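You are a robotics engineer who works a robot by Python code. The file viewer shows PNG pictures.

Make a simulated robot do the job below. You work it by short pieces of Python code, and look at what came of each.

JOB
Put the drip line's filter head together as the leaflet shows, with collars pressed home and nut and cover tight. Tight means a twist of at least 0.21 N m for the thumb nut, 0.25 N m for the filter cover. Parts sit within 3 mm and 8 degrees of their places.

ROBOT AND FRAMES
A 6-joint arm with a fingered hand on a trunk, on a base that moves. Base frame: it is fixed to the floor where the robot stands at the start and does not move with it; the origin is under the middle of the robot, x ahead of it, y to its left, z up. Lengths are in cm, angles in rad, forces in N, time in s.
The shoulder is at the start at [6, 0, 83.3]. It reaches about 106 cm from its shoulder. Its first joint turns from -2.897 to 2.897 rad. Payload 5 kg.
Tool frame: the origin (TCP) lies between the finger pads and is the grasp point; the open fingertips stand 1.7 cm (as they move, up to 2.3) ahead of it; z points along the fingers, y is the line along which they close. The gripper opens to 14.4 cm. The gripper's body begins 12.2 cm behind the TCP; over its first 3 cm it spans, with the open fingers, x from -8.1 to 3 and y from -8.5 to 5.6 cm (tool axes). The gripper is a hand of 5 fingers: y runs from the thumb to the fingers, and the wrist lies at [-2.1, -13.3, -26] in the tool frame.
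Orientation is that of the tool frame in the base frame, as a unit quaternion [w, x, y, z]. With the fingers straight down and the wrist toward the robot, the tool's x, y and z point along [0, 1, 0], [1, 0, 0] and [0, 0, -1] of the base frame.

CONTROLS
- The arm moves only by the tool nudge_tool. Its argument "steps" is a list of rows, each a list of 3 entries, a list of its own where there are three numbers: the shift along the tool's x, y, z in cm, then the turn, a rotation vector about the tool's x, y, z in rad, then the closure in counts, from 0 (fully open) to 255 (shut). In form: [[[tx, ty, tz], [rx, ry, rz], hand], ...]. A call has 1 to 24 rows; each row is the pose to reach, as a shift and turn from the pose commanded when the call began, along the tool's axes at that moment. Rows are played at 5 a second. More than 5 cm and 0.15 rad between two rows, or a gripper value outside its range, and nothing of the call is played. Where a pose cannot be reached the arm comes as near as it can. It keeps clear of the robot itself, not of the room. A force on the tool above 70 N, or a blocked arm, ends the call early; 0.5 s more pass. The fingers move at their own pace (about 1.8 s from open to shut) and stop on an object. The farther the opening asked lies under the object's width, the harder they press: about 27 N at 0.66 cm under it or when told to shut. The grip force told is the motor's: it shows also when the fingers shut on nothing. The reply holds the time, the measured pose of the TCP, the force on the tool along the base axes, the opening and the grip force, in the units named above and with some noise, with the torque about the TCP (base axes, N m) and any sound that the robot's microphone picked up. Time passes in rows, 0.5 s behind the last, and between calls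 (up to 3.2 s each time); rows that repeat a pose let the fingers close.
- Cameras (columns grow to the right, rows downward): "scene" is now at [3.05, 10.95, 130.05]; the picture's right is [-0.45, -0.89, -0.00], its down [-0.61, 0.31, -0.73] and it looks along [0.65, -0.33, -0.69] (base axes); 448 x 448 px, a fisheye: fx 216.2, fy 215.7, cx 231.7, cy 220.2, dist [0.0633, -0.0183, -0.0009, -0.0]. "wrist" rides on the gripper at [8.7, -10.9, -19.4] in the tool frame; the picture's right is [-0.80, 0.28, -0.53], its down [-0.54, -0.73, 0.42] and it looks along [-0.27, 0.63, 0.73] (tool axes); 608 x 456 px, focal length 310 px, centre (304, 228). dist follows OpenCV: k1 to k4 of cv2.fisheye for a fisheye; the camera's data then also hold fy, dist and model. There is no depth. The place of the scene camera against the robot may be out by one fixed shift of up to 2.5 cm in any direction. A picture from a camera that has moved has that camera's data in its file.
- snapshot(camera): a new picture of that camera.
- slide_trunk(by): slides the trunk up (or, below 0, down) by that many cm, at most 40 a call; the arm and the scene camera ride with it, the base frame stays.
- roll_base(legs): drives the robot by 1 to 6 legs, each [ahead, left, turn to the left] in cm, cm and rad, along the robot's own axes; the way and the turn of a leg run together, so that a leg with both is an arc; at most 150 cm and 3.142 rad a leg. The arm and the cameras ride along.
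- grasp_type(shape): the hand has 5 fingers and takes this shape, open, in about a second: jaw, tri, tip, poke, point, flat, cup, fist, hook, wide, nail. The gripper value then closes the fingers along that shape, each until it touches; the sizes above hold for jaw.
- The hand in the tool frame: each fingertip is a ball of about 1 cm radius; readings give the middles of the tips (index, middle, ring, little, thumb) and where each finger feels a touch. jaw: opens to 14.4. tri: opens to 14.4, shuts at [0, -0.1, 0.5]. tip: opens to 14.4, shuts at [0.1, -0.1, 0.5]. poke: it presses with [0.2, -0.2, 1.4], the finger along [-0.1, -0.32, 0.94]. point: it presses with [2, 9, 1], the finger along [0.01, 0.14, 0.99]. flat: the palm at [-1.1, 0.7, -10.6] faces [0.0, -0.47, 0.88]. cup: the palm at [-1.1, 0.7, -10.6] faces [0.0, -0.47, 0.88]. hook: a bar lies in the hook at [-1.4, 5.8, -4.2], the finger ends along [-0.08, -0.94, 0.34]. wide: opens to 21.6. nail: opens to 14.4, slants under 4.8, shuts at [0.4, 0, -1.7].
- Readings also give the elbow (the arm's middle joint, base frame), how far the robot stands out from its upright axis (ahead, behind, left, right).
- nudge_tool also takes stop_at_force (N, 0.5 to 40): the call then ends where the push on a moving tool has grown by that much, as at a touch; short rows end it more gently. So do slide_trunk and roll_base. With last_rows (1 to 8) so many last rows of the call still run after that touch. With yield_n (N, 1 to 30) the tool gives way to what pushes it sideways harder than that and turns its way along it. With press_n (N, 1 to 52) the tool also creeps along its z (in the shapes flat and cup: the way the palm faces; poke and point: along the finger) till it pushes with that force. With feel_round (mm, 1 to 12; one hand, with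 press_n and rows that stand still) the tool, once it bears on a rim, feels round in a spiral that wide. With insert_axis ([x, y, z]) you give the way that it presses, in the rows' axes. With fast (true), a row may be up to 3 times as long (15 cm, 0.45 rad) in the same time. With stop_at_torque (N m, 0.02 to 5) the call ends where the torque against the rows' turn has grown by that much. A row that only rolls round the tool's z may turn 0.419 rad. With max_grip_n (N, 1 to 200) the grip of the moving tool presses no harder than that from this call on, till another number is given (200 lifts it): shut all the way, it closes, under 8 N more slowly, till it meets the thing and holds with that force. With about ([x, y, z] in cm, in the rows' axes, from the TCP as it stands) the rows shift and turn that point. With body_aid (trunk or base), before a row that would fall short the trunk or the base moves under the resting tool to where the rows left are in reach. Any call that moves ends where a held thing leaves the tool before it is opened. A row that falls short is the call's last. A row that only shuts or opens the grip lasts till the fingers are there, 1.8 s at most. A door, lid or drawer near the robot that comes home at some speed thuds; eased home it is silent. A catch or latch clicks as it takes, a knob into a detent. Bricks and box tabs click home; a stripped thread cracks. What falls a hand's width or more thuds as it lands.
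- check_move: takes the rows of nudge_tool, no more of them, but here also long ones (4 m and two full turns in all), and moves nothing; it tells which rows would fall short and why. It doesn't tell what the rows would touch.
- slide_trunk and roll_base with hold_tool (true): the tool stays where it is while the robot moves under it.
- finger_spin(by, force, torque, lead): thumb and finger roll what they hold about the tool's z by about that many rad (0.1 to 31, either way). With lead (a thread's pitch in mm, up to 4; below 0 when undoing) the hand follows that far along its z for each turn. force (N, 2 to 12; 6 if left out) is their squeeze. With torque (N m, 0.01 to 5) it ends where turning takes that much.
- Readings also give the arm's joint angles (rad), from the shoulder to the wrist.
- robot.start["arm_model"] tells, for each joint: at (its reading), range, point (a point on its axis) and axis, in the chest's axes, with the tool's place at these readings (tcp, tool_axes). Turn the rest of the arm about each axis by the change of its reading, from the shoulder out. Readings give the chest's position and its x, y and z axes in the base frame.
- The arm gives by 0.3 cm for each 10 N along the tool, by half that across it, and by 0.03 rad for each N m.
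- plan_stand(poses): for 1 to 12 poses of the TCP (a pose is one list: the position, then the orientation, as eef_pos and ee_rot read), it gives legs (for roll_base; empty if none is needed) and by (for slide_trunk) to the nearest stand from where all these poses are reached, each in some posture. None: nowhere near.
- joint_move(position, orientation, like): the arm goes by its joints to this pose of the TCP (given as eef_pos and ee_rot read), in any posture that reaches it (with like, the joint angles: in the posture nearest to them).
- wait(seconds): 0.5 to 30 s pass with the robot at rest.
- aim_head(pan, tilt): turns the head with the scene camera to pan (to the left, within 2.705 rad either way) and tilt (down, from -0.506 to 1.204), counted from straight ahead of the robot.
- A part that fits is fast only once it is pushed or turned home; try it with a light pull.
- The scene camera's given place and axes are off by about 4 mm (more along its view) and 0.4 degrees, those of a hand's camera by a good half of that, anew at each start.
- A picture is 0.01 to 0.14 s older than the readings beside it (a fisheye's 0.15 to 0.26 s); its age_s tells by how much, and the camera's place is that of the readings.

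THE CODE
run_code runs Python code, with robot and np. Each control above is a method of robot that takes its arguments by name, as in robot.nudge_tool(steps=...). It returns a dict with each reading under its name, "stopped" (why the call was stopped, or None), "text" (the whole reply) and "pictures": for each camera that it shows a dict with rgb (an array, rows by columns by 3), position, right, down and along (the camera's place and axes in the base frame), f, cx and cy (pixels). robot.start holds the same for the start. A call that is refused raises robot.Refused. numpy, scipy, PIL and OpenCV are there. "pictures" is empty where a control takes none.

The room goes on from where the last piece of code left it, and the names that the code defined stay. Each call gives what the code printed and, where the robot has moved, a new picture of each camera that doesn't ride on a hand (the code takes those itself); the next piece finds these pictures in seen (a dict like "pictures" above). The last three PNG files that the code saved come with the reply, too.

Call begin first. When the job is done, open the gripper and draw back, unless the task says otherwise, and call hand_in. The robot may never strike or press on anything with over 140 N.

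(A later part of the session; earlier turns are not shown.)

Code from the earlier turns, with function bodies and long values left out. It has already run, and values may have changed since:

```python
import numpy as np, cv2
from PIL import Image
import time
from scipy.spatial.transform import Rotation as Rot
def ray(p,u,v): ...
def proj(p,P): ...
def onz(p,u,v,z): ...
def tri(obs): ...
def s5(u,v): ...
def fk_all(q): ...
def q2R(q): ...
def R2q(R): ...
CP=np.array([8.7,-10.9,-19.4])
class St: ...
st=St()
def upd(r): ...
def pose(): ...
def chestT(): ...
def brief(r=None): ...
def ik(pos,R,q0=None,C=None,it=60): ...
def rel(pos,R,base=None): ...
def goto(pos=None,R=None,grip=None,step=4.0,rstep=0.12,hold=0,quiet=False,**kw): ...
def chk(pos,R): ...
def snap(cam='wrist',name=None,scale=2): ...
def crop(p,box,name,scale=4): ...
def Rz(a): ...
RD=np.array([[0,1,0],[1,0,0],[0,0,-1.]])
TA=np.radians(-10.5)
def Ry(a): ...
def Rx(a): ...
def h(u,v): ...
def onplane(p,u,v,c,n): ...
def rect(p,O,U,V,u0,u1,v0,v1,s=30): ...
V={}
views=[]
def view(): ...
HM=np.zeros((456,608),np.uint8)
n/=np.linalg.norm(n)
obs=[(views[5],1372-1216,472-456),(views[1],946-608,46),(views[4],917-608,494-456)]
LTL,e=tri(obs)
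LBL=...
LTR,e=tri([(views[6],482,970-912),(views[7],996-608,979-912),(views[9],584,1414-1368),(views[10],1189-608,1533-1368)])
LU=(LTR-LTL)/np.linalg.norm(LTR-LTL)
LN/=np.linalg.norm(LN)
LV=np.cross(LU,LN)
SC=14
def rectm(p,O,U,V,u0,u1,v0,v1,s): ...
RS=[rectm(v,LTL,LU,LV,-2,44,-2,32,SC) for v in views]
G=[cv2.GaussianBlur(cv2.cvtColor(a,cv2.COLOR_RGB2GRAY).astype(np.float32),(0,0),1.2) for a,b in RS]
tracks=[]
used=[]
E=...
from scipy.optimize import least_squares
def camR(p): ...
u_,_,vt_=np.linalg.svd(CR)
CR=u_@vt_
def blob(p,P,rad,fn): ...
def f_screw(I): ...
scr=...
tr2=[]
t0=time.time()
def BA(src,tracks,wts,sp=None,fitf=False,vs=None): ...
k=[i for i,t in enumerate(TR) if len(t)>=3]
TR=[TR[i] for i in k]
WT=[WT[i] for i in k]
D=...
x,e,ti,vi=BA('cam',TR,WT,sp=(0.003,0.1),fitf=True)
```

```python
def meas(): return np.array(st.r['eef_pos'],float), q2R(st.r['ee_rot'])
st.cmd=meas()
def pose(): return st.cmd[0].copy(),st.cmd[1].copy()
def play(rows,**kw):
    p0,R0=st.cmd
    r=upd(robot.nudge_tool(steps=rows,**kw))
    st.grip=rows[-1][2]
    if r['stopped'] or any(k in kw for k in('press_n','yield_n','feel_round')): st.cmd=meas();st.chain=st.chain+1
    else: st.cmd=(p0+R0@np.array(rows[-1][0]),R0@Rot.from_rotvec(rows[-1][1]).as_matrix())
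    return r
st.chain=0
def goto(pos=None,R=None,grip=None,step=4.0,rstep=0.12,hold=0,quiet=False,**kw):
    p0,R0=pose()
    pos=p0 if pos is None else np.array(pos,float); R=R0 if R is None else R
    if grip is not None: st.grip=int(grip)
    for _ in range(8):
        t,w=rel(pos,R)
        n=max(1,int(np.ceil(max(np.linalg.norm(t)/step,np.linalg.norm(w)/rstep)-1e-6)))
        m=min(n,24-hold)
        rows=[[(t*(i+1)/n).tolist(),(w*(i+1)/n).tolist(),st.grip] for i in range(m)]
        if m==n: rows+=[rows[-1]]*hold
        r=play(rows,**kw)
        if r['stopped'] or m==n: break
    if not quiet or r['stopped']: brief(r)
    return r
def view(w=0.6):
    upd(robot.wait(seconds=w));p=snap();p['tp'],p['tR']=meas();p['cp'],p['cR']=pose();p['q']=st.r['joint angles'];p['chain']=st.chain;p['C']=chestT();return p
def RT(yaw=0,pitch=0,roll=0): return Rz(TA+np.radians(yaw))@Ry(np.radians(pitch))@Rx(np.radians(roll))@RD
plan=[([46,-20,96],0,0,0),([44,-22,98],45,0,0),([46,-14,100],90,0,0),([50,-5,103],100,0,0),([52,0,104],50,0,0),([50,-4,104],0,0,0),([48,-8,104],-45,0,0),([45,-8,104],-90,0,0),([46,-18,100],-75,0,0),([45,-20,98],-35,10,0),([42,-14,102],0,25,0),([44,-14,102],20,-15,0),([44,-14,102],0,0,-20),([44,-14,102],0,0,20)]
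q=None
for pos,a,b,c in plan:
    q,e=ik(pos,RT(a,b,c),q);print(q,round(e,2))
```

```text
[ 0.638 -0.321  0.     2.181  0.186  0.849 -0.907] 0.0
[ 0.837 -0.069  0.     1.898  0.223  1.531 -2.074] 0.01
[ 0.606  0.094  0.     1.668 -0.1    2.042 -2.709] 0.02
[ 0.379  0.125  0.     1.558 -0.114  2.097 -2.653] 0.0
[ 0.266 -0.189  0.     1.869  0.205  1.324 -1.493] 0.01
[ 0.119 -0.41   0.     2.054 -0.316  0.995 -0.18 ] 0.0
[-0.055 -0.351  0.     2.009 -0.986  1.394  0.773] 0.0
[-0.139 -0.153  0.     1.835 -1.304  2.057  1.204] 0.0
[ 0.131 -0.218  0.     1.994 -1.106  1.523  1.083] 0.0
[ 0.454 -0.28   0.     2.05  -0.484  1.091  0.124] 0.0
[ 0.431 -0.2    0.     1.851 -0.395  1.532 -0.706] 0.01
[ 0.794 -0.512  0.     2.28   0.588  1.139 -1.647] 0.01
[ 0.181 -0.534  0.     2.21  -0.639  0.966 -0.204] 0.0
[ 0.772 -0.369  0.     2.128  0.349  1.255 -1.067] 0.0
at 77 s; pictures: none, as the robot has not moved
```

```python
views2=[]
for pos,a,b,c in plan:
    r=goto(pos,RT(a,b,c),quiet=True)
    if r['stopped']: break
    v=view();views2.append(v)
    Rc=camR(v)@CR.T
    print(v['tp']-v['cp'],1000*Rot.from_matrix(v['tR']@v['cR'].T).as_rotvec(),v['position']-v['cp']-v['cR']@CP,1000*Rot.from_matrix(Rc@v['cR'].T).as_rotvec(),(v['C']@fk_all(np.array(v['q']))[0])[:3,3]-v['cp'])
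ims=[v['rgb'] for v in views2]+[views[0]['rgb']*0]
Image.fromarray(np.vstack([np.hstack(ims[i*3:i*3+3]) for i in range(5)])).save('a.png')
```

```text
[0.   0.   0.07] [-4.353 -1.02   6.292] [-0.148  0.019  0.09 ] [-3.424 -0.118  7.517] [-0.089 -0.03  -0.089]
[-0.18 -0.14 -0.06] [-0.   0.   3.8] [ 0.031 -0.166  0.09 ] [-0.203  0.559  5.61 ] [-0.072 -0.037 -0.012]
[-0.17  0.05 -0.14] [-0.366 -3.983  5.018] [-0.129  0.012 -0.08 ] [-4.485 -5.587  4.514] [-0.07   0.03  -0.053]
[-0.17 -0.09 -0.06] [ 1.991 -2.009  6.727] [ 0.095 -0.076 -0.13 ] [ 1.502 -5.44   6.781] [-0.079  0.006 -0.102]
[-0.17  0.05  0.05] [ 1.808 -0.853  5.963] [-0.035 -0.02  -0.07 ] [-0.592 -2.515  6.831] [ 0.038  0.039 -0.068]
[-0.15  0.08 -0.1 ] [ 4.097 -1.797  1.94 ] [-0.058 -0.241  0.   ] [3.744 0.021 4.339] [ 0.014 -0.072 -0.046]
[-0.1  -0.03 -0.1 ] [ 1.186 -3.82   7.21 ] [-0.216 -0.011 -0.01 ] [ 0.11  -2.352  9.312] [ 0.002  0.016 -0.029]
[-0.09  0.03 -0.08] [-0.183 -1.992  5.018] [-0.131  0.098  0.   ] [ 2.504 -1.324  6.507] [-0.041 -0.02  -0.124]
[-0.15 -0.13 -0.02] [1.999 0.079 5.495] [-0.138  0.031  0.09 ] [ 0.356 -0.065  4.837] [-0.012 -0.157 -0.127]
[-0.07 -0.04 -0.04] [-0.418 -2.475  1.357] [-0.123 -0.081  0.072] [-1.979 -0.357  3.855] [ 0.108 -0.088 -0.016]
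[ 0.09 -0.06 -0.04] [ 4.536 -1.875  8.218] [-0.074 -0.29  -0.119] [ 6.029 -1.965  6.299] [ 0.039 -0.101 -0.152]
[-0.89 -0.06 -0.1 ] [   2.994  322.862 -150.425] [6.152 1.856 4.402] [   0.242  326.309 -150.288] [-0.91  -0.039 -0.047]
[-0.91 -0.07 -0.1 ] [   3.405  324.573 -155.418] [6.958 0.511 1.286] [   1.426  327.913 -153.052] [-0.923 -0.14  -0.005]
[-0.9  -0.06 -0.06] [   1.725  319.163 -148.957] [6.907 0.799 2.154] [   2.064  322.167 -147.097] [-0.948 -0.096 -0.045]
at 107 s; pictures: scene
```

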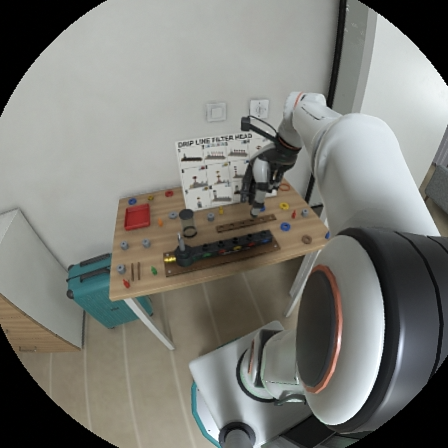

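```python
def play(rows,**kw):
    p0,R0=st.cmd
    r=upd(robot.nudge_tool(steps=rows,**kw))
    st.grip=rows[-1][2];st.short=False
    if r['stopped'] or any(k in kw for k in('press_n','yield_n','feel_round')): st.cmd=meas();st.chain+=1
    else:
        st.cmd=(p0+R0@np.array(rows[-1][0]),R0@Rot.from_rotvec(rows[-1][1]).as_matrix())
        m=meas();dp=np.linalg.norm(m[0]-st.cmd[0]);da=np.linalg.norm(Rot.from_matrix(m[1]@st.cmd[1].T).as_rotvec())
        if dp>0.5+0.04*np.linalg.norm(r['ft_force']) or da>0.03+0.04*np.linalg.norm(r['ft_torque']):
            print('SHORT',dp,da,r['text']);st.cmd=m;st.chain+=1;st.short=True;r['stopped']='short'
    return r
st.cmd=meas();st.chain+=1
print(st.r['text'])
ims=[v['rgb'] for v in views2[:12]]
Image.fromarray(np.vstack([np.hstack(ims[i*3:i*3+3]) for i in range(4)])).save('a.png')
```

```text
time: 107.5
eef_pos: [43.1, -14.06, 101.94]
ee_rot: [-0.2, 0.813, 0.546, 0.02]
ft_force: [1.0, 0.8, 0.7]
mean force: [0.01, -0.13, 0.11]
ft_torque: [-0.02, 0.0, -0.01]
gripper_width: 7.62
grasp_force: 0.1
shape: tri
fingertips: [[1.13, 4.8, 0.6], [-1.31, 4.8, 0.49], [-3.48, -1.06, -7.82], [-5.16, -1.07, -8.88], [0.03, -5.04, 0.39]]
joint angles: [0.618, -0.267, 0.0, 1.957, -0.077, 1.401, -0.628]
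elbow: [1.5, 3.23, 130.43]
trunk travel left (down, up): [-36.2, 22.8]
robot x, y, heading: [0.0, 0.08, 0.001]
stands out: [52.4, 31.9, 31.9, 31.9]
chest position: [0.06, -0.06, 95.23]
chest axes: [[1.0, 0.0, -0.0003], [0.0, 1.0, 0.0], [0.0003, 0.0, 1.0]]
head pan, tilt: [-0.471, 0.756]
at 107 s; pictures: a.png
```

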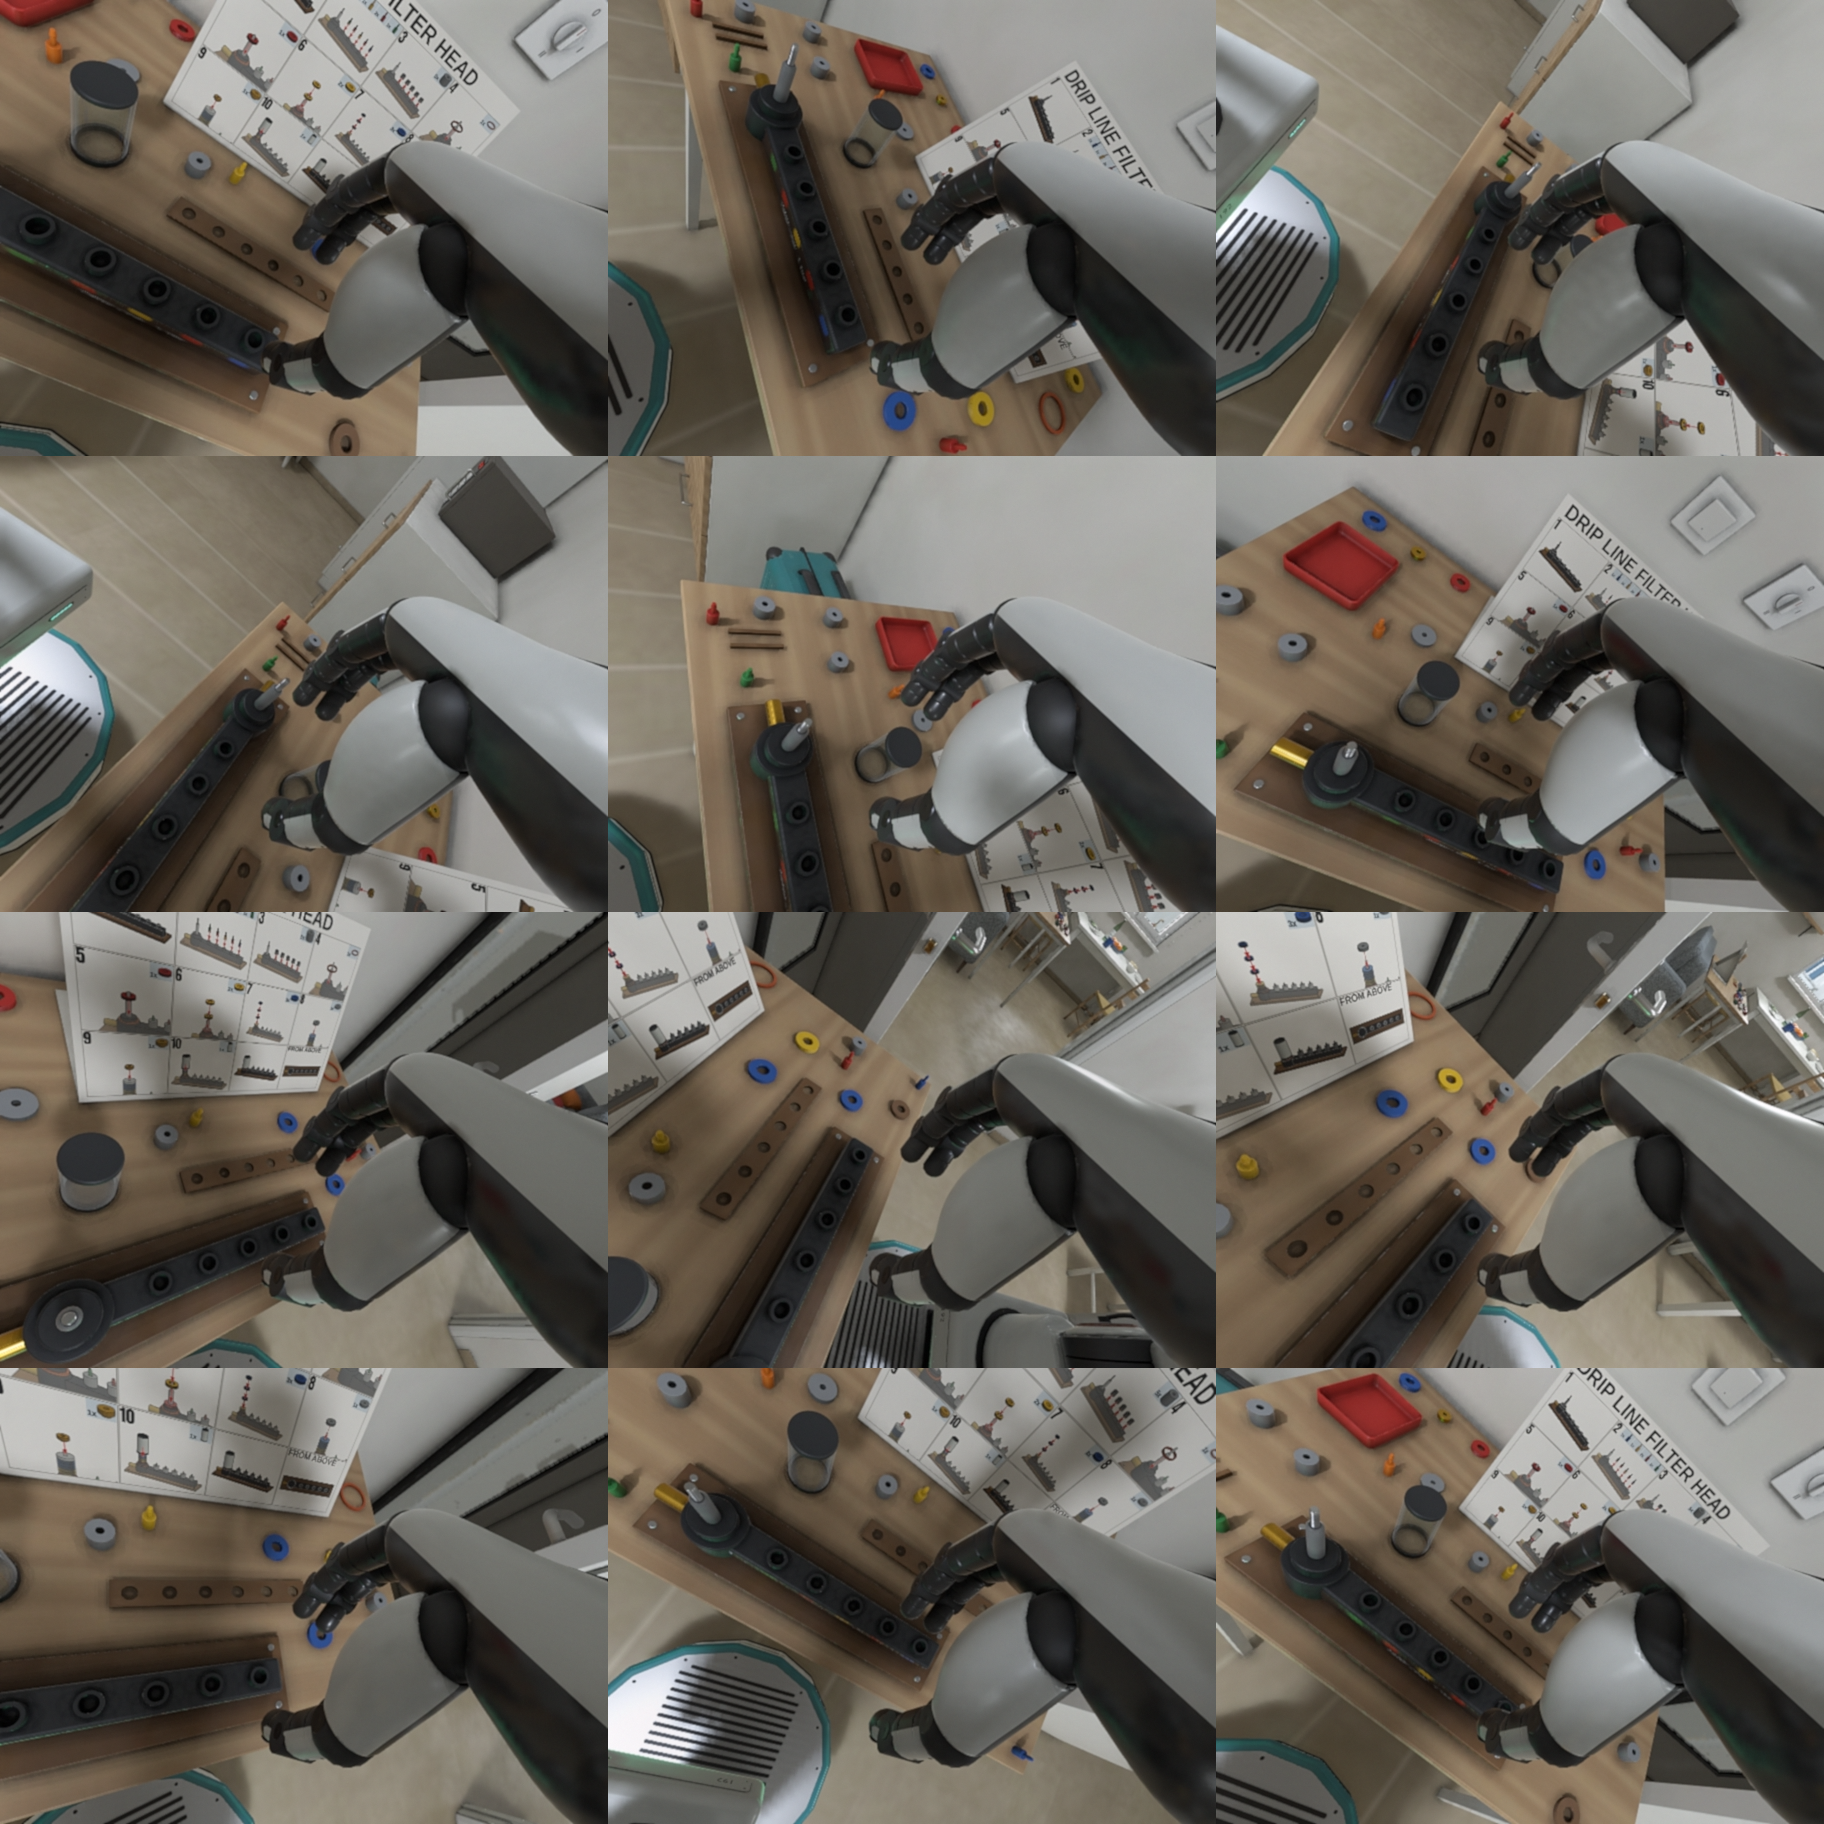

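```python
allv=views+views2
def leaf_tracks(vs,refs):
    RS=[rectm(v,LTL,LU,LV,-2,44,-2,32,SC) for v in vs]
    G=[cv2.GaussianBlur(cv2.cvtColor(a,cv2.COLOR_RGB2GRAY).astype(np.float32),(0,0),1.2) for a,b in RS]
    tracks=[];used=[]
    for ref in refs:
        m=cv2.erode(RS[ref][1],np.ones((41,41),np.uint8));m[:2*SC+10]=0;m[:,:2*SC+12]=0;m[-4*SC:]=0;m[:,-4*SC:]=0
        for x,y in cv2.goodFeaturesToTrack(G[ref],120,0.05,26,mask=m)[:,0].astype(int):
            if any(np.hypot(x-a,y-b)<26 for a,b in used): continue
            used.append((x,y));w=14;s=8
            T=G[ref][y-w:y+w+1,x-w:x+w+1];tr={}
            for j in range(len(vs)):
                if RS[j][1][y-w-4:y+w+5,x-w-4:x+w+5].min()==0: continue
                res=cv2.matchTemplate(G[j][y-w-s:y+w+s+1,x-w-s:x+w+s+1],T,cv2.TM_CCOEFF_NORMED)
                _,mx,_,(a,b)=cv2.minMaxLoc(res)
                if mx<0.88 or not(0<a<2*s and 0<b<2*s): continue
                da=0.5*(res[b,a-1]-res[b,a+1])/(res[b,a-1]-2*res[b,a]+res[b,a+1]);db=0.5*(res[b-1,a]-res[b+1,a])/(res[b-1,a]-2*res[b,a]+res[b+1,a])
                tr[j]=proj(vs[j],LTL+((x+a-s+da)/SC-2)*LU+((y+b-s+db)/SC-2)*LV)
            if len(tr)>=4: tracks.append(tr)
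    return tracks
tl=leaf_tracks(allv,[5,7,10,8])
def chroma(I,col):
    R,G,B=I[...,0],I[...,1],I[...,2];s=R+G+B+20
    return {'blue':(B-R)/s+0.2,'yellow':(G-B)/s-0.07,'red':(R-G)/s-0.08,'green':(G-R)/s+0.08}[col]
def f_col(col):
    def f(I):
        c=chroma(I,col);hi=np.percentile(c,92);lo=np.percentile(c,25)
        if hi-lo<0.08: return c*0
        m=np.clip((c-lo)/(hi-lo)*2.5-0.75,0,1)
        n,lab,stt,cen=cv2.connectedComponentsWithStats((m>0).astype(np.uint8))
        k=1+np.argmax(stt[1:,4]);mm=(lab==k)
        if mm[0].any() or mm[-1].any() or mm[:,0].any() or mm[:,-1].any(): return c*0
        from scipy.ndimage import binary_fill_holes
        return np.maximum(m*mm,binary_fill_holes(m*mm>0.9))
    return f
Z0=80.6
P0={'blueA':(onz(V['a'],*h(378,277),Z0),'blue'),'blueB':(onz(V['a'],*h(333,471),Z0),'blue'),'blueC':(onz(V['c'],*h(473,50),Z0),'blue'),'yelA':(onz(V['a'],*h(492,379),Z0),'yellow'),'yelB':(onz(V['a'],*h(664,228),Z0),'yellow'),'red':(onz(V['c'],*h(625,173),Z0),'red')}
td=[]
for k,(P,c) in P0.items():
    t={j:blob(v,P,1.9,f_col(c)) for j,v in enumerate(allv)};t={j:a for j,a in t.items() if a is not None};td.append(t);print(k,P,list(t))
scr=x[-12:].reshape(4,3);ts=[]
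for P in scr:
    t={j:blob(v,P,0.5,f_screw) for j,v in enumerate(allv)};t={j:a for j,a in t.items() if a is not None};ts.append(t);print(list(t))
def rv(R): return Rot.from_matrix(R).as_rotvec()
def BA2(vs,tracks,sig):
    nv=len(vs)
    Rs=np.array([v['tR'] for v in vs]);ps=np.array([v['tp'] for v in vs])
    X0=np.array([tri([(vs[j],*uv) for j,uv in t.items()])[0] for t in tracks])
    ti=np.array([i for i,t in enumerate(tracks) for j in t]);vi=np.array([j for t in tracks for j in t]);uv=np.array([a for t in tracks for a in t.values()]);ww=1/np.array(sig)[ti]
    Rc=np.array([camR(v) for v in vs]);pc=np.array([v['position'] for v in vs])
    ch=[j for j in range(11,22)];Rk=np.array([vs[j]['cR'] for j in ch]);pk=np.array([vs[j]['cp'] for j in ch])
    def res(x):
        D=x[24:24+6*nv].reshape(nv,6);X=x[24+6*nv:].reshape(-1,3)
        Rt=Rot.from_rotvec(D[:,:3]).as_matrix()@Rs;pt=ps+D[:,3:]
        R=Rt@CR@Rot.from_rotvec(x[:3]).as_matrix();p=pt+Rt@(CP+x[3:6])
        c=np.einsum('nij,ni->nj',R[vi],X[ti]-p[vi])
        e=(c[:,:2]/c[:,2:]*(309.6+x[6])+[304+x[7],228+x[8]]-uv)*ww[:,None]
        e=np.sign(e)*np.sqrt(2*4*(np.sqrt(1+e*e/4)-1))
        Rn=Rt@CR@Rot.from_rotvec(x[9:12]).as_matrix();pn=pt+Rt@(CP+x[12:15])
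        e2=np.r_[(rv(Rc@Rn.transpose(0,2,1))/0.002).ravel(),((pc-pn)/0.09).ravel()]
        e3=np.r_[((rv(Rt[ch]@Rk.transpose(0,2,1))-x[15:18])/0.001).ravel(),((pt[ch]-pk-x[18:21])/0.04).ravel()]
        return np.r_[e.ravel(),(D[:,:3]/0.002).ravel(),(D[:,3:]/0.07).ravel(),e2,e3,x[6]/0.2,x[7:9]/1.0,x[21:24],x[3:6]/0.4,x[:3]/0.006]
    x0=np.r_[np.zeros(24+6*nv),X0.ravel()]
    o=least_squares(res,x0,method='lm',max_nfev=12*len(x0))
    e=res(o.x)[:2*len(ti)].reshape(-1,2)
    sd=np.sqrt(np.diag(np.linalg.inv(o.jac.T@o.jac)))
    print('cost',o.cost,len(o.fun),'HE',o.x[:9].round(4).tolist(),sd[:9].round(4).tolist(),'nom',o.x[9:15].round(4).tolist())
    return o.x,e,ti,vi
TR=tl+td+ts;SG=[0.12]*len(tl)+[0.3]*6+[0.2]*4;t0=time.time()
for it in range(2):
    xx,e,ti,vi=BA2(allv,TR,SG);nb=0
    for a,i,j in zip(e,ti,vi):
        if np.linalg.norm(a)>3.2 and len(TR[i])>3: del TR[i][j];nb+=1
    print(nb,len(e),time.time()-t0)
print(xx[-30:].reshape(-1,3))
D=xx[24:24+150].reshape(-1,6)
for j in range(11,22): v=allv[j];print(v['tp']+D[j,3:]-v['cp'],1000*rv(Rot.from_rotvec(D[j,:3]).as_matrix()@v['tR']@v['cR'].T))
```

```text
blueA [ 61.323 -31.388  80.6  ] [4, 5, 18, 19, 20]
blueB [ 47.076 -34.039  80.6  ] [0, 3, 4, 5, 6, 18, 19]
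blueC [93.626 19.682 80.6  ] [0, 1, 2, 3, 4, 9, 12, 16]
yelA [ 57.748 -41.461  80.6  ] [18, 19]
yelB [ 79.123 -51.328  80.6  ] []
red [90.634  1.57  80.6  ] [0, 1, 2, 7, 9, 10, 11, 14, 16, 22, 24]
[0, 1, 2, 3, 9, 12, 13, 14, 15, 16, 21, 22, 24]
[0, 1, 2, 3, 8, 9, 10, 14, 15, 16, 21, 22, 24]
[3, 4, 6, 10, 11, 12, 13, 18, 19, 21, 23]
[0, 2, 3, 4, 5, 6, 17, 18, 19, 20, 23]
Traceback (most recent call last):
  File "code18", line 72, in <module>
    xx,e,ti,vi=BA2(allv,TR,SG);nb=0
               ~~~^^^^^^^^^^^^
  File "code18", line 49, in BA2
    X0=np.array([tri([(vs[j],*uv) for j,uv in t.items()])[0] for t in tracks])
                 ~~~^^^^^^^^^^^^^^^^^^^^^^^^^^^^^^^^^^^^^
  File "code2", line 29, in tri
    X=np.linalg.solve(A,b)
numpy.linalg.LinAlgError: Singular matrix
at 107 s; pictures: none, as the robot has not moved
```

```python
td=[t for t in td if len(t)>=4]
TR=tl+td+ts;SG=[0.12]*len(tl)+[0.3]*len(td)+[0.2]*4;t0=time.time()
for it in range(2):
    xx,e,ti,vi=BA2(allv,TR,SG);nb=0
    for a,i,j in zip(e,ti,vi):
        if np.linalg.norm(a)>3.2 and len(TR[i])>3: del TR[i][j];nb+=1
    print(nb,len(e),time.time()-t0)
print(xx[-24:].reshape(-1,3))
D=xx[24:24+150].reshape(-1,6)
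for j in range(11,22): v=allv[j];print(v['tp']+D[j,3:]-v['cp'],1000*rv(Rot.from_rotvec(D[j,:3]).as_matrix()@v['tR']@v['cR'].T))
```

```text
cost 1209.280818517764 2292 HE [0.0004, -0.0023, -0.0007, 0.1443, -0.2033, -0.0682, -0.0477, -0.2681, -1.1192] [0.0007, 0.0006, 0.0007, 0.028, 0.0291, 0.0618, 0.1289, 0.1545, 0.1537] nom [-0.0006, -0.0003, -0.0018, -0.0313, 0.0484, -0.0676]
15 957 9.536803245544434
cost 437.1329327980387 2262 HE [0.0013, -0.002, -0.0001, 0.1149, -0.2073, -0.0375, -0.0204, -0.2169, -1.0855] [0.0007, 0.0006, 0.0008, 0.0295, 0.0299, 0.0621, 0.1295, 0.1591, 0.155] nom [-0.0005, -0.0003, -0.0017, -0.0325, 0.0476, -0.0668]
0 942 16.29026770591736
[[ 61.364 -31.295  80.388]
 [ 46.963 -33.945  80.451]
 [ 93.236  19.887  80.562]
 [ 90.276   1.82   80.549]
 [ 46.399  13.199  81.209]
 [ 53.554  11.959  81.415]
 [ 39.987 -24.168  81.149]
 [ 47.246 -25.428  81.445]]
[-0.015  0.008  0.015] [-2.835 -1.867  6.797]
[-0.05  -0.066 -0.064] [ 0.742 -0.742  3.905]
[-0.064 -0.033 -0.106] [-0.83  -3.167  3.884]
[-0.093 -0.031 -0.072] [ 1.518 -1.854  5.579]
[-0.104  0.035 -0.029] [ 1.437 -1.58   5.147]
[-0.106  0.003 -0.076] [ 3.666 -1.767  3.4  ]
[-0.074  0.027 -0.05 ] [ 1.28  -2.525  7.223]
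[-0.095  0.027 -0.082] [ 0.643 -1.314  4.619]
[-0.119 -0.049 -0.069] [ 0.839 -0.316  4.478]
[-0.021 -0.073 -0.009] [-0.849 -2.348  2.936]
[-0.028  0.007 -0.1  ] [ 4.662 -1.214  5.048]
at 107 s; pictures: none, as the robot has not moved
```

```python
CP2=CP+xx[3:6];CR2=CR@Rot.from_rotvec(xx[:3]).as_matrix();FF,CX,CY=309.6+xx[6],304+xx[7],228+xx[8]
CPn=CP+xx[12:15];CRn=CR@Rot.from_rotvec(xx[9:12]).as_matrix()
def cal(v,p,R):
    Rc=R@CR2
    return dict(rgb=v['rgb'],position=p+R@CP2,right=Rc[:,0],down=Rc[:,1],along=Rc[:,2],f=FF,cx=CX,cy=CY,p=p,R=R)
CV=[cal(v,v['tp']+D[j,3:],Rot.from_rotvec(D[j,:3]).as_matrix()@v['tR']) for j,v in enumerate(allv)]
# sockets, rough
s11=[(36,226),(99,260),(156,289),(207,317),(254,341)];s12=[(795-608,152),(806-608,189),(819-608,228),(833-608,269),(847-608,314)];s20=[(8,1714-1368),(88,1703-1368),(155,1693-1368),(211,1684-1368),(259,1675-1368)]
SK=[]
for a,b,c in zip(s11,s12,s20):
    X,e=tri([(CV[11],*a),(CV[12],*b),(CV[20],*c)]);print(X,e);SK.append(X)
print(tri([(CV[12],794-608,46),(CV[13],1534-1216,167),(CV[14],286,681-456),(CV[15],807-608,723-456),(CV[16],1352-1216,747-456)]))
def zoom(v,P,half=3.0,size=360,circles=(),gain=1.0,pts=()):
    u,w=proj(v,P);d=(np.array(P)-v['position'])@v['along'];hp=half*v['f']/d;s=size/(2*hp)
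    M=np.array([[s,0,size/2-0.5-s*u],[0,s,size/2-0.5-s*w]])
    im=cv2.warpAffine(v['rgb'],M,(size,size),flags=cv2.INTER_CUBIC)
    if gain!=1: im=(255*(im/255.)**(1/gain)).astype(np.uint8)
    for c in circles:
        C,r=c[0],c[1];Rm=c[2] if len(c)>2 else np.eye(3)
        a=np.linspace(0,2*np.pi,36,endpoint=False);q=proj(v,np.array(C)+r*(np.c_[np.cos(a),np.sin(a),0*a]@Rm.T))@M[:,:2].T+M[:,2]
        for t in q: cv2.circle(im,tuple((t*16).astype(int)),16,(0,255,0),-1,cv2.LINE_AA,4)
    for P_ in pts:
        t=M[:,:2]@proj(v,P_)+M[:,2];cv2.drawMarker(im,tuple(np.round(t).astype(int)),(255,0,255),cv2.MARKER_CROSS,10,1)
    return im
def sheet(ims,name='a.png',nc=4):
    ims=list(ims)
    while len(ims)%nc: ims.append(ims[0]*0)
    Image.fromarray(np.vstack([np.hstack(ims[i:i+nc]) for i in range(0,len(ims),nc)])).save(name)
sheet([zoom(CV[j],SK[k],2.2,gain=2,circles=[(SK[k],0.7),(SK[k],1.05)]) for j,k in[(11,0),(11,2),(12,4),(13,4),(14,2),(19,3),(20,1),(4,4)]])
sheet([zoom(CV[j],[48.9,6.6,89.5],7,480,gain=1.7) for j in[12,13,14,15,16,17]],'b.png',3)
```

```text
[48.026 -0.698 85.601] [0.13602932161150114, 0.053791967455252145, 0.10049687177094735]
[47.081 -5.78  85.425] [0.05634289601155454, 0.06051939147739833, 0.011934527260373334]
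[ 46.175 -10.933  85.514] [0.0272034190365832, 0.07071937476924806, 0.05423065524234088]
[ 45.237 -16.034  85.662] [0.10392057665968267, 0.0879685425966481, 0.04959936462105965]
[ 44.4   -21.179  85.607] [0.11939427405120723, 0.08417436957521053, 0.11042114760309726]
(array([49.116,  6.658, 94.112]), [0.2118036081779048, 0.396975831138402, 0.10788188199646925, 0.06985688686911802, 0.12714998165545646])
at 107 s; pictures: a.png, b.png
```

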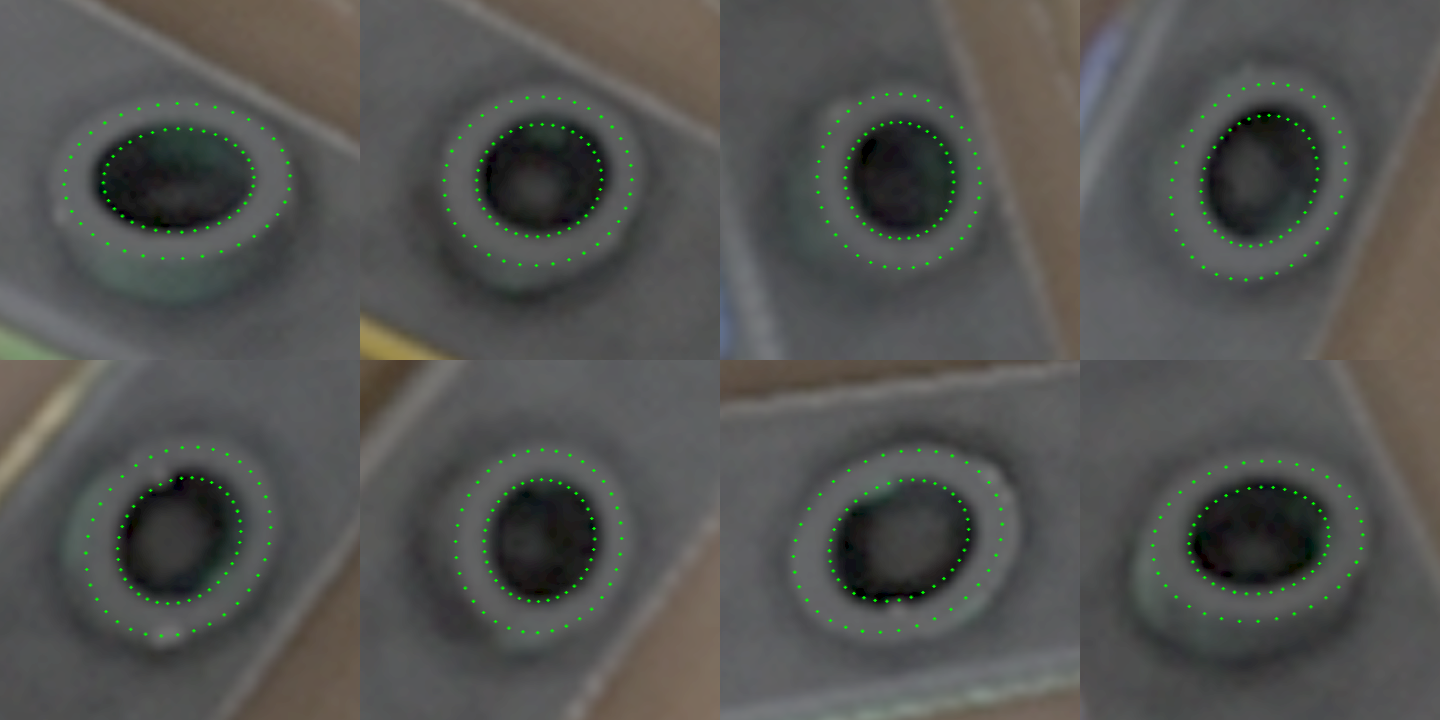

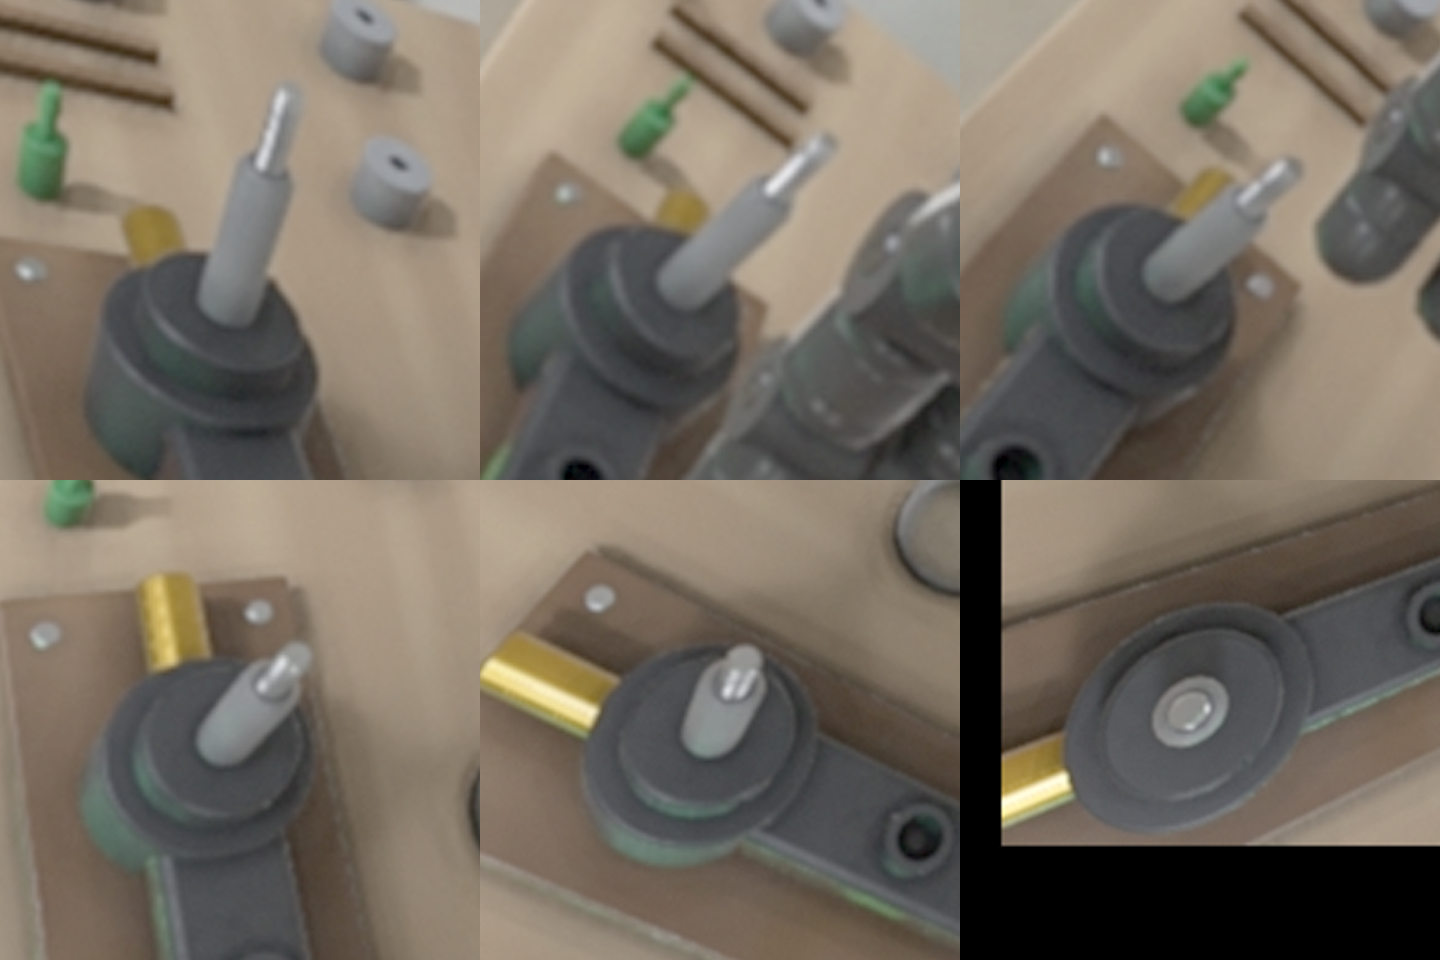

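```python
from scipy.ndimage import map_coordinates, gaussian_filter
def edges(v,C,r,Rm=np.eye(3),sign=0,srch=2.0,fn=None,n=32,mask=None,angs=None,thr=1.5):
    a=np.linspace(0,2*np.pi,n,endpoint=False) if angs is None else np.array(angs)
    U=np.c_[np.cos(a),np.sin(a),0*a]@Rm.T
    if (np.array(C)-v['position'])@v['along']<8: return []
    q=proj(v,C+r*U);U2=np.c_[np.cos(a+.01),np.sin(a+.01),0*a]@Rm.T;t=proj(v,C+r*U2)-q;nn=np.c_[t[:,1],-t[:,0]];nn/=np.linalg.norm(nn,axis=1)[:,None]
    nn*=np.sign(((q-proj(v,C))*nn).sum(1))[:,None]
    I=v['rgb'].astype(float);I=I.mean(2) if fn is None else fn(I)
    s=np.arange(-srch-0.75,srch+0.76,0.25);out=[]
    for ai,qi,ni in zip(a,q,nn):
        if not(4<qi[0]<603 and 4<qi[1]<451): continue
        if mask is not None and mask[int(qi[1]),int(qi[0])]: continue
        P=qi+s[:,None]*ni;pr=map_coordinates(I,[P[:,1],P[:,0]],order=1)
        g=(pr[6:]-pr[:-6])/1.5;g=np.abs(g) if sign==0 else g*sign
        k=np.argmax(g)
        if k==0 or k==len(g)-1 or g[k]<thr: continue
        lo,hi=max(0,k-4),min(len(g),k+5);w=np.clip(g[lo:hi]-0.75*g[k],0,None)
        out.append((ai,qi+ni*((s[3:-3][lo:hi]*w).sum()/w.sum()),ni))
    return out
def fitcirc(vs,C,r,fixz=False,fixr=False,its=3,**kw):
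    x=np.r_[C,r].astype(float)
    for it in range(its):
        E=[(v,edges(v,x[:3],x[3],**kw)) for v in vs];E=[(v,np.array([e[0] for e in es]),np.array([e[1] for e in es]),np.array([e[2] for e in es])) for v,es in E if len(es)>5]
        if not E: return None,None,0
        def res(y):
            o=[((proj(v,y[:3]+y[3]*np.c_[np.cos(a),np.sin(a),0*a])-q)*nn).sum(1) for v,a,q,nn in E]
            return np.r_[np.concatenate(o),(y[2]-C[2])*(1e3 if fixz else 0.1),(y[3]-r)*(1e3 if fixr else 0.1)]
        o=least_squares(res,x,loss='cauchy',f_scale=0.4);x=o.x
    return x,np.median(np.abs(o.fun)),len(o.fun)
SKf=[]
for k in range(5):
    x,m,n=fitcirc(CV,SK[k],0.7,sign=1,mask=HM);print(x,m,n);SKf.append(x[:3])
SKf=np.array(SKf);print(np.diff(SKf,axis=0))
kk=np.arange(5)-2;dS=(kk[:,None]*SKf).sum(0)/10;dS[2]=0;print(dS,np.linalg.norm(dS),np.degrees(np.arctan2(dS[0],-dS[1])))
for C,r in [([49.25,6.55,94.3],0.4),([49.25,6.55,92.3],0.72),([49.25,6.55,86.6],2.15),([49.25,6.55,85.3],3.0)]:
    print(fitcirc(CV,np.array(C),r,mask=HM,its=5))
```

```text
[47.915 -0.694 85.86   0.745] 0.17293941616689376 665
[47.03  -5.813 85.851  0.742] 0.16990476507624291 721
[ 46.139 -10.922  85.849   0.741] 0.16594796308252957 723
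[ 45.253 -16.042  85.852   0.743] 0.16015693452610572 689
[ 44.379 -21.156  85.847   0.74 ] 0.190533921348399 581
[[-0.885 -5.118 -0.01 ]
 [-0.891 -5.11  -0.002]
 [-0.887 -5.119  0.003]
 [-0.873 -5.114 -0.004]]
[-0.885 -5.115  0.   ] 5.1912357587343925 -9.813167273177553
(array([49.184,  6.678, 94.417,  0.428]), np.float64(0.34868268779136596), 395)
(array([49.31 ,  6.521, 92.401,  0.565]), np.float64(0.7354573247356933), 346)
(array([49.211,  6.664, 86.637,  2.366]), np.float64(0.40176891748426014), 430)
(array([49.164,  6.646, 85.172,  3.238]), np.float64(0.5487711345510417), 450)
at 107 s; pictures: none, as the robot has not moved
```

```python
SOCK=[np.array([46.143,-10.925,85.85])+dS*k for k in kk];SP=np.array([49.19,6.665])
A36=np.linspace(0,2*np.pi,48,endpoint=False);U36=np.c_[np.cos(A36),np.sin(A36),0*A36]
def sil(v,B,cyl,Rm=np.eye(3)):
    # returns list of (cylinder index, angle, height fraction, normal)
    hulls=[];out=[]
    for r,z0,z1 in cyl:
        q=np.r_[proj(v,B+(r*U36+[0,0,z0])@Rm.T),proj(v,B+(r*U36+[0,0,z1])@Rm.T)].astype(np.float32)
        idx=cv2.convexHull(q,returnPoints=False)[:,0];hulls.append((q,idx))
    for ci,(q,idx) in enumerate(hulls):
        c=q[idx].mean(0)
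        for i,j in zip(idx,np.roll(idx,-1)):
            d=q[j]-q[i];L=np.linalg.norm(d)
            if L<1e-3: continue
            nn=np.array([d[1],-d[0]])/L;nn*=np.sign(nn@(q[i]-c))
            m=max(1,int(L/1.2))
            for k in range(m):
                f=(k+0.5)/m;pt=q[i]+f*d
                if any(cv2.pointPolygonTest(q2[i2],(float(pt[0]),float(pt[1])),True)>-1.5 for cj,(q2,i2) in enumerate(hulls) if cj!=ci): continue
                u=U36[i%48]*(1-f)+U36[j%48]*f;hf=(i//48)*(1-f)+(j//48)*f
                out.append((ci,u[0],u[1],hf,nn[0],nn[1],pt[0],pt[1]))
    return np.array(out)
def silpts(S,B,cyl,Rm):
    c=np.array(cyl)[S[:,0].astype(int)]
    return B+np.c_[S[:,1]*c[:,0],S[:,2]*c[:,0],c[:,1]+S[:,3]*(c[:,2]-c[:,1])]@Rm.T
def feat(v,col):
    I=v['rgb'].astype(float)
    if callable(col): return col(I)
    R,G,B=I[...,0],I[...,1],I[...,2]
    return {'blue':B-R*0.6,'yellow':(R+G)/2*0.7-B,'red':R*0.8-G,'green':G*1.1-R,'grey':B-R*0.7,'orange':R*0.7-B,'brass':(R+G)/2*0.7-B}[col]
def siledges(v,F,S,srch,mask,thr):
    s=np.arange(-srch-0.75,srch+0.76,0.25);keep=[];Q=[]
    for i,row in enumerate(S):
        qi,ni=row[6:8],row[4:6]
        if not(4<qi[0]<603 and 4<qi[1]<451): continue
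        if mask is not None and mask[int(qi[1]),int(qi[0])]: continue
        P=qi+s[:,None]*ni;pr=map_coordinates(F,[P[:,1],P[:,0]],order=1)
        g=-(pr[6:]-pr[:-6])/1.5;k=np.argmax(g)
        if k==0 or k==len(g)-1 or g[k]<thr: continue
        lo,hi=max(0,k-4),min(len(g),k+5);w=np.clip(g[lo:hi]-0.75*g[k],0,None)
        keep.append(i);Q.append(qi+ni*((s[3:-3][lo:hi]*w).sum()/w.sum()))
    return S[keep],np.array(Q)
def fitsil(vs,model,x0,col,srch=(5,3,2,2),mask=None,thr=2.0,prior=None):
    x=np.array(x0,float);Fs=[gaussian_filter(feat(v,col),0.5) for v in vs]
    for sr in srch:
        B,cyl,Rm=model(x);E=[]
        for v,F in zip(vs,Fs):
            if (B-v['position'])@v['along']<8: continue
            u=proj(v,B)
            if not(0<u[0]<608 and 0<u[1]<456): continue
            S,Q=siledges(v,F,sil(v,B,cyl,Rm),sr,v.get('mask',mask),thr)
            if len(S)>8: E.append((v,S,Q))
        if not E: return None,None,0
        def res(y):
            B,cyl,Rm=model(y)
            return np.r_[np.concatenate([((proj(v,silpts(S,B,cyl,Rm))-Q)*S[:,4:6]).sum(1) for v,S,Q in E]),(y-x0)*(0.1 if prior is None else np.array(prior))]
        o=least_squares(res,x,loss='cauchy',f_scale=0.5);x=o.x
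    return x,round(float(np.median(np.abs(o.fun))),2),len(o.fun)
def zsil(v,B,cyl,Rm=np.eye(3),half=3,size=360,**kw):
    P=B+Rm[:,2]*(cyl[0][1]+cyl[-1][2])/2
    im=zoom(v,P,half,size,**kw);u,w=proj(v,P);d=(np.array(P)-v['position'])@v['along'];s=size/(2*half*v['f']/d)
    for t in (sil(v,B,cyl,Rm)[::2,6:8]-[u,w])*s+size/2-0.5: cv2.circle(im,tuple((t*16).astype(int)),16,(255,0,255),-1,cv2.LINE_AA,4)
    return im
def mE(x): return np.array(x[:3]),[(x[3],0,x[4]),(x[5],x[4],x[6])],np.eye(3)
ROUGH={'green':onz(V['c'],*h(289,472),81.5),'redL':onz(V['c'],*h(116,431),81.5),'yellow':onz(V['b'],*h(487,267),81.3),'redR':onz(V['a'],*h(453,463),81.5),'blue':onz(V['a'],*h(442,717),81.5)}
EM={}
for k,P in ROUGH.items():
    x,m,n=fitsil(CV,mE,[P[0],P[1],80.0,0.65,2.2,0.28,3.7],k.rstrip('LR'),mask=HM,srch=(5,4,3,2,2));print(k,x,m,n);EM[k]=x
sheet([zsil(CV[j],*mE(EM[k])) for j,k in[(12,'green'),(13,'green'),(15,'green'),(15,'redL'),(11,'yellow'),(20,'yellow'),(19,'redR'),(18,'blue')]])
```

```text
green [48.789 17.997 80.392  0.678  1.852  0.233  3.882] 0.26 756
redL [47.447 28.116 80.373  0.676  1.95   0.272  3.82 ] 0.18 376
yellow [ 66.357 -14.755  80.274   0.684   1.945   0.292   3.667] 0.15 1390
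redR [ 50.168 -40.683  80.293   0.681   1.978   0.281   3.853] 0.17 607
blue [ 34.4   -45.256  80.772   0.59    1.823   0.258   3.815] 0.3 237
at 107 s; pictures: a.png
```

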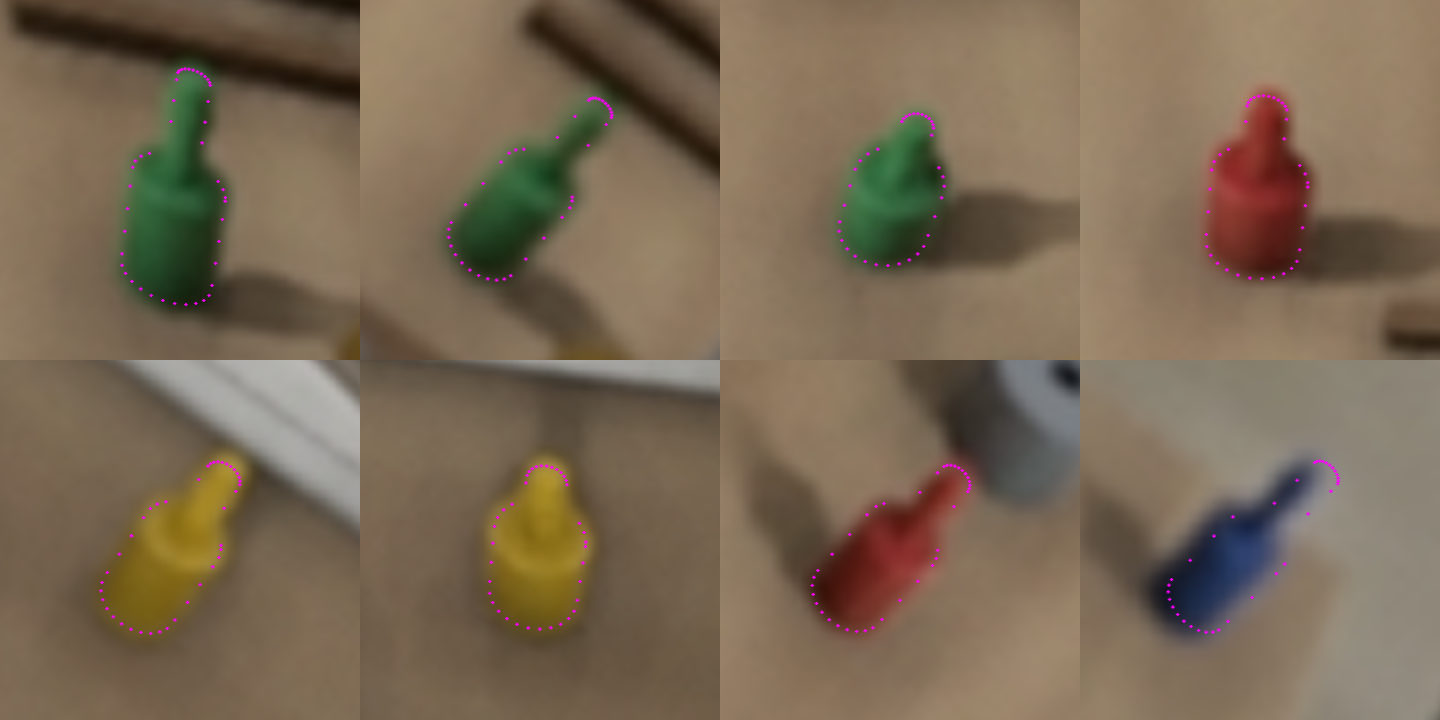

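```python
st.obs=[];st.obschain=-1
def addobs(p,R):
    if st.obschain!=st.chain: st.obs=[];st.obschain=st.chain
    st.obs.append(np.r_[p-st.cmd[0],rv(R@st.cmd[1].T)]);st.obs=st.obs[-14:]
def bias():
    if st.obschain!=st.chain or not st.obs: return np.zeros(6)
    return np.mean(st.obs,0)
def est():
    b=bias();return st.cmd[0]+b[:3],Rot.from_rotvec(b[3:]).as_matrix()@st.cmd[1]
_play=play
def play(rows,**kw):
    r=_play(rows,**kw)
    if np.linalg.norm(r['ft_force'])<2.5 and not r['stopped']: addobs(*meas())
    return r
def mv(pos=None,R=None,**kw):
    b=bias();p,R0=est()
    pos=p if pos is None else np.array(pos,float);R=R0 if R is None else R
    return goto(pos-b[:3],Rot.from_rotvec(-b[3:]).as_matrix()@R,**kw)
def dmv(d,**kw): return goto(st.cmd[0]+np.array(d,float),st.cmd[1],**kw)
def look(w=0.5,add=True):
    upd(robot.wait(seconds=w));v=snap()
    Rt=camR(v)@CRn.T
    if add and np.linalg.norm(st.r['mean force'])<1.5: addobs(v['position']-Rt@CPn,Rt)
    c=cal(v,*est());c['tips']=np.array(st.r['fingertips']);c['cmd']=pose();return c
def G(w): return int(round(255*(1-w/14.4)))
TA=np.radians(-9.8);ZT=80.15
EMC=[(0.68,0,2.05),(0.28,2.05,3.95)]
mv([46,0,104],RT(0),grip=G(3.6),quiet=True)
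mv([48.8,18,102],quiet=True)
mv([48.5,18,90])
v=look();print(bias())
x,m,n=fitsil([v],lambda x:(np.r_[x,ZT],EMC,np.eye(3)),EM['green'][:2],'green');print(x,m,n)
Image.fromarray(v['rgb']).resize((1216,912)).save('a.png');sheet([zsil(v,np.r_[x,ZT],EMC,size=600)],'b.png',1)
```

```text
SHORT 1.4580123456267426 0.04923941141151477 time: 108.7
eef_pos: [45.59, -1.39, 103.84]
ee_rot: [-0.02, 0.774, 0.633, 0.0]
ft_force: [0.1, -0.5, -0.8]
ft_torque: [0.01, 0.03, 0.01]
gripper_width: 3.55
grasp_force: 0.0
shape: tri
fingertips: [[1.18, 2.49, 0.47], [-1.24, 2.58, 0.53], [-3.46, -1.02, -8.12], [-5.17, -1.12, -8.95], [0.1, -2.57, 0.34]]
joint angles: [0.063, -0.524, 0.0, 2.131, -0.365, 1.08, -0.12]
elbow: [-8.43, 0.66, 127.84]
out of reach, approached as far as the arm can: row 4 (row 4: the arm would meet the robot's body; short by 1.5 cm and 0.052 rad)
joints allow a turn about the tool's z of: [2.269, -1.92]
trunk travel left (down, up): [-36.2, 22.8]
robot x, y, heading: [0.0, 0.08, 0.001]
stands out: [53.6, 31.9, 31.9, 31.9]
chest position: [0.05, -0.03, 95.23]
chest axes: [[1.0, -0.0001, -0.0001], [0.0001, 1.0, -0.0003], [0.0001, 0.0003, 1.0]]
head pan, tilt: [-0.471, 0.756]
t 108.7 pos [45.59, -1.39, 103.84] rot [-0.02, 0.774, 0.633, 0.0] F [0.1, -0.5, -0.8] T [0.01, 0.03, 0.01] w 3.55 gf 0.0 q [0.063, -0.524, 0.0, 2.131, -0.365, 1.08, -0.12] stop short
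t 111.5 pos [48.6, 17.91, 90.09] rot [-0.023, 0.774, 0.633, 0.0] F [0.6, 0.1, 0.2] T [0.0, -0.02, -0.02] w 3.63 gf 0.0 q [-0.529, -0.227, 0.0, 2.244, -0.805, 0.834, 0.888] stop None
[-0.074  0.047  0.095  0.004  0.003  0.001]
[48.764 18.024] 0.46 80
at 112 s; pictures: scene, a.png, b.png
```

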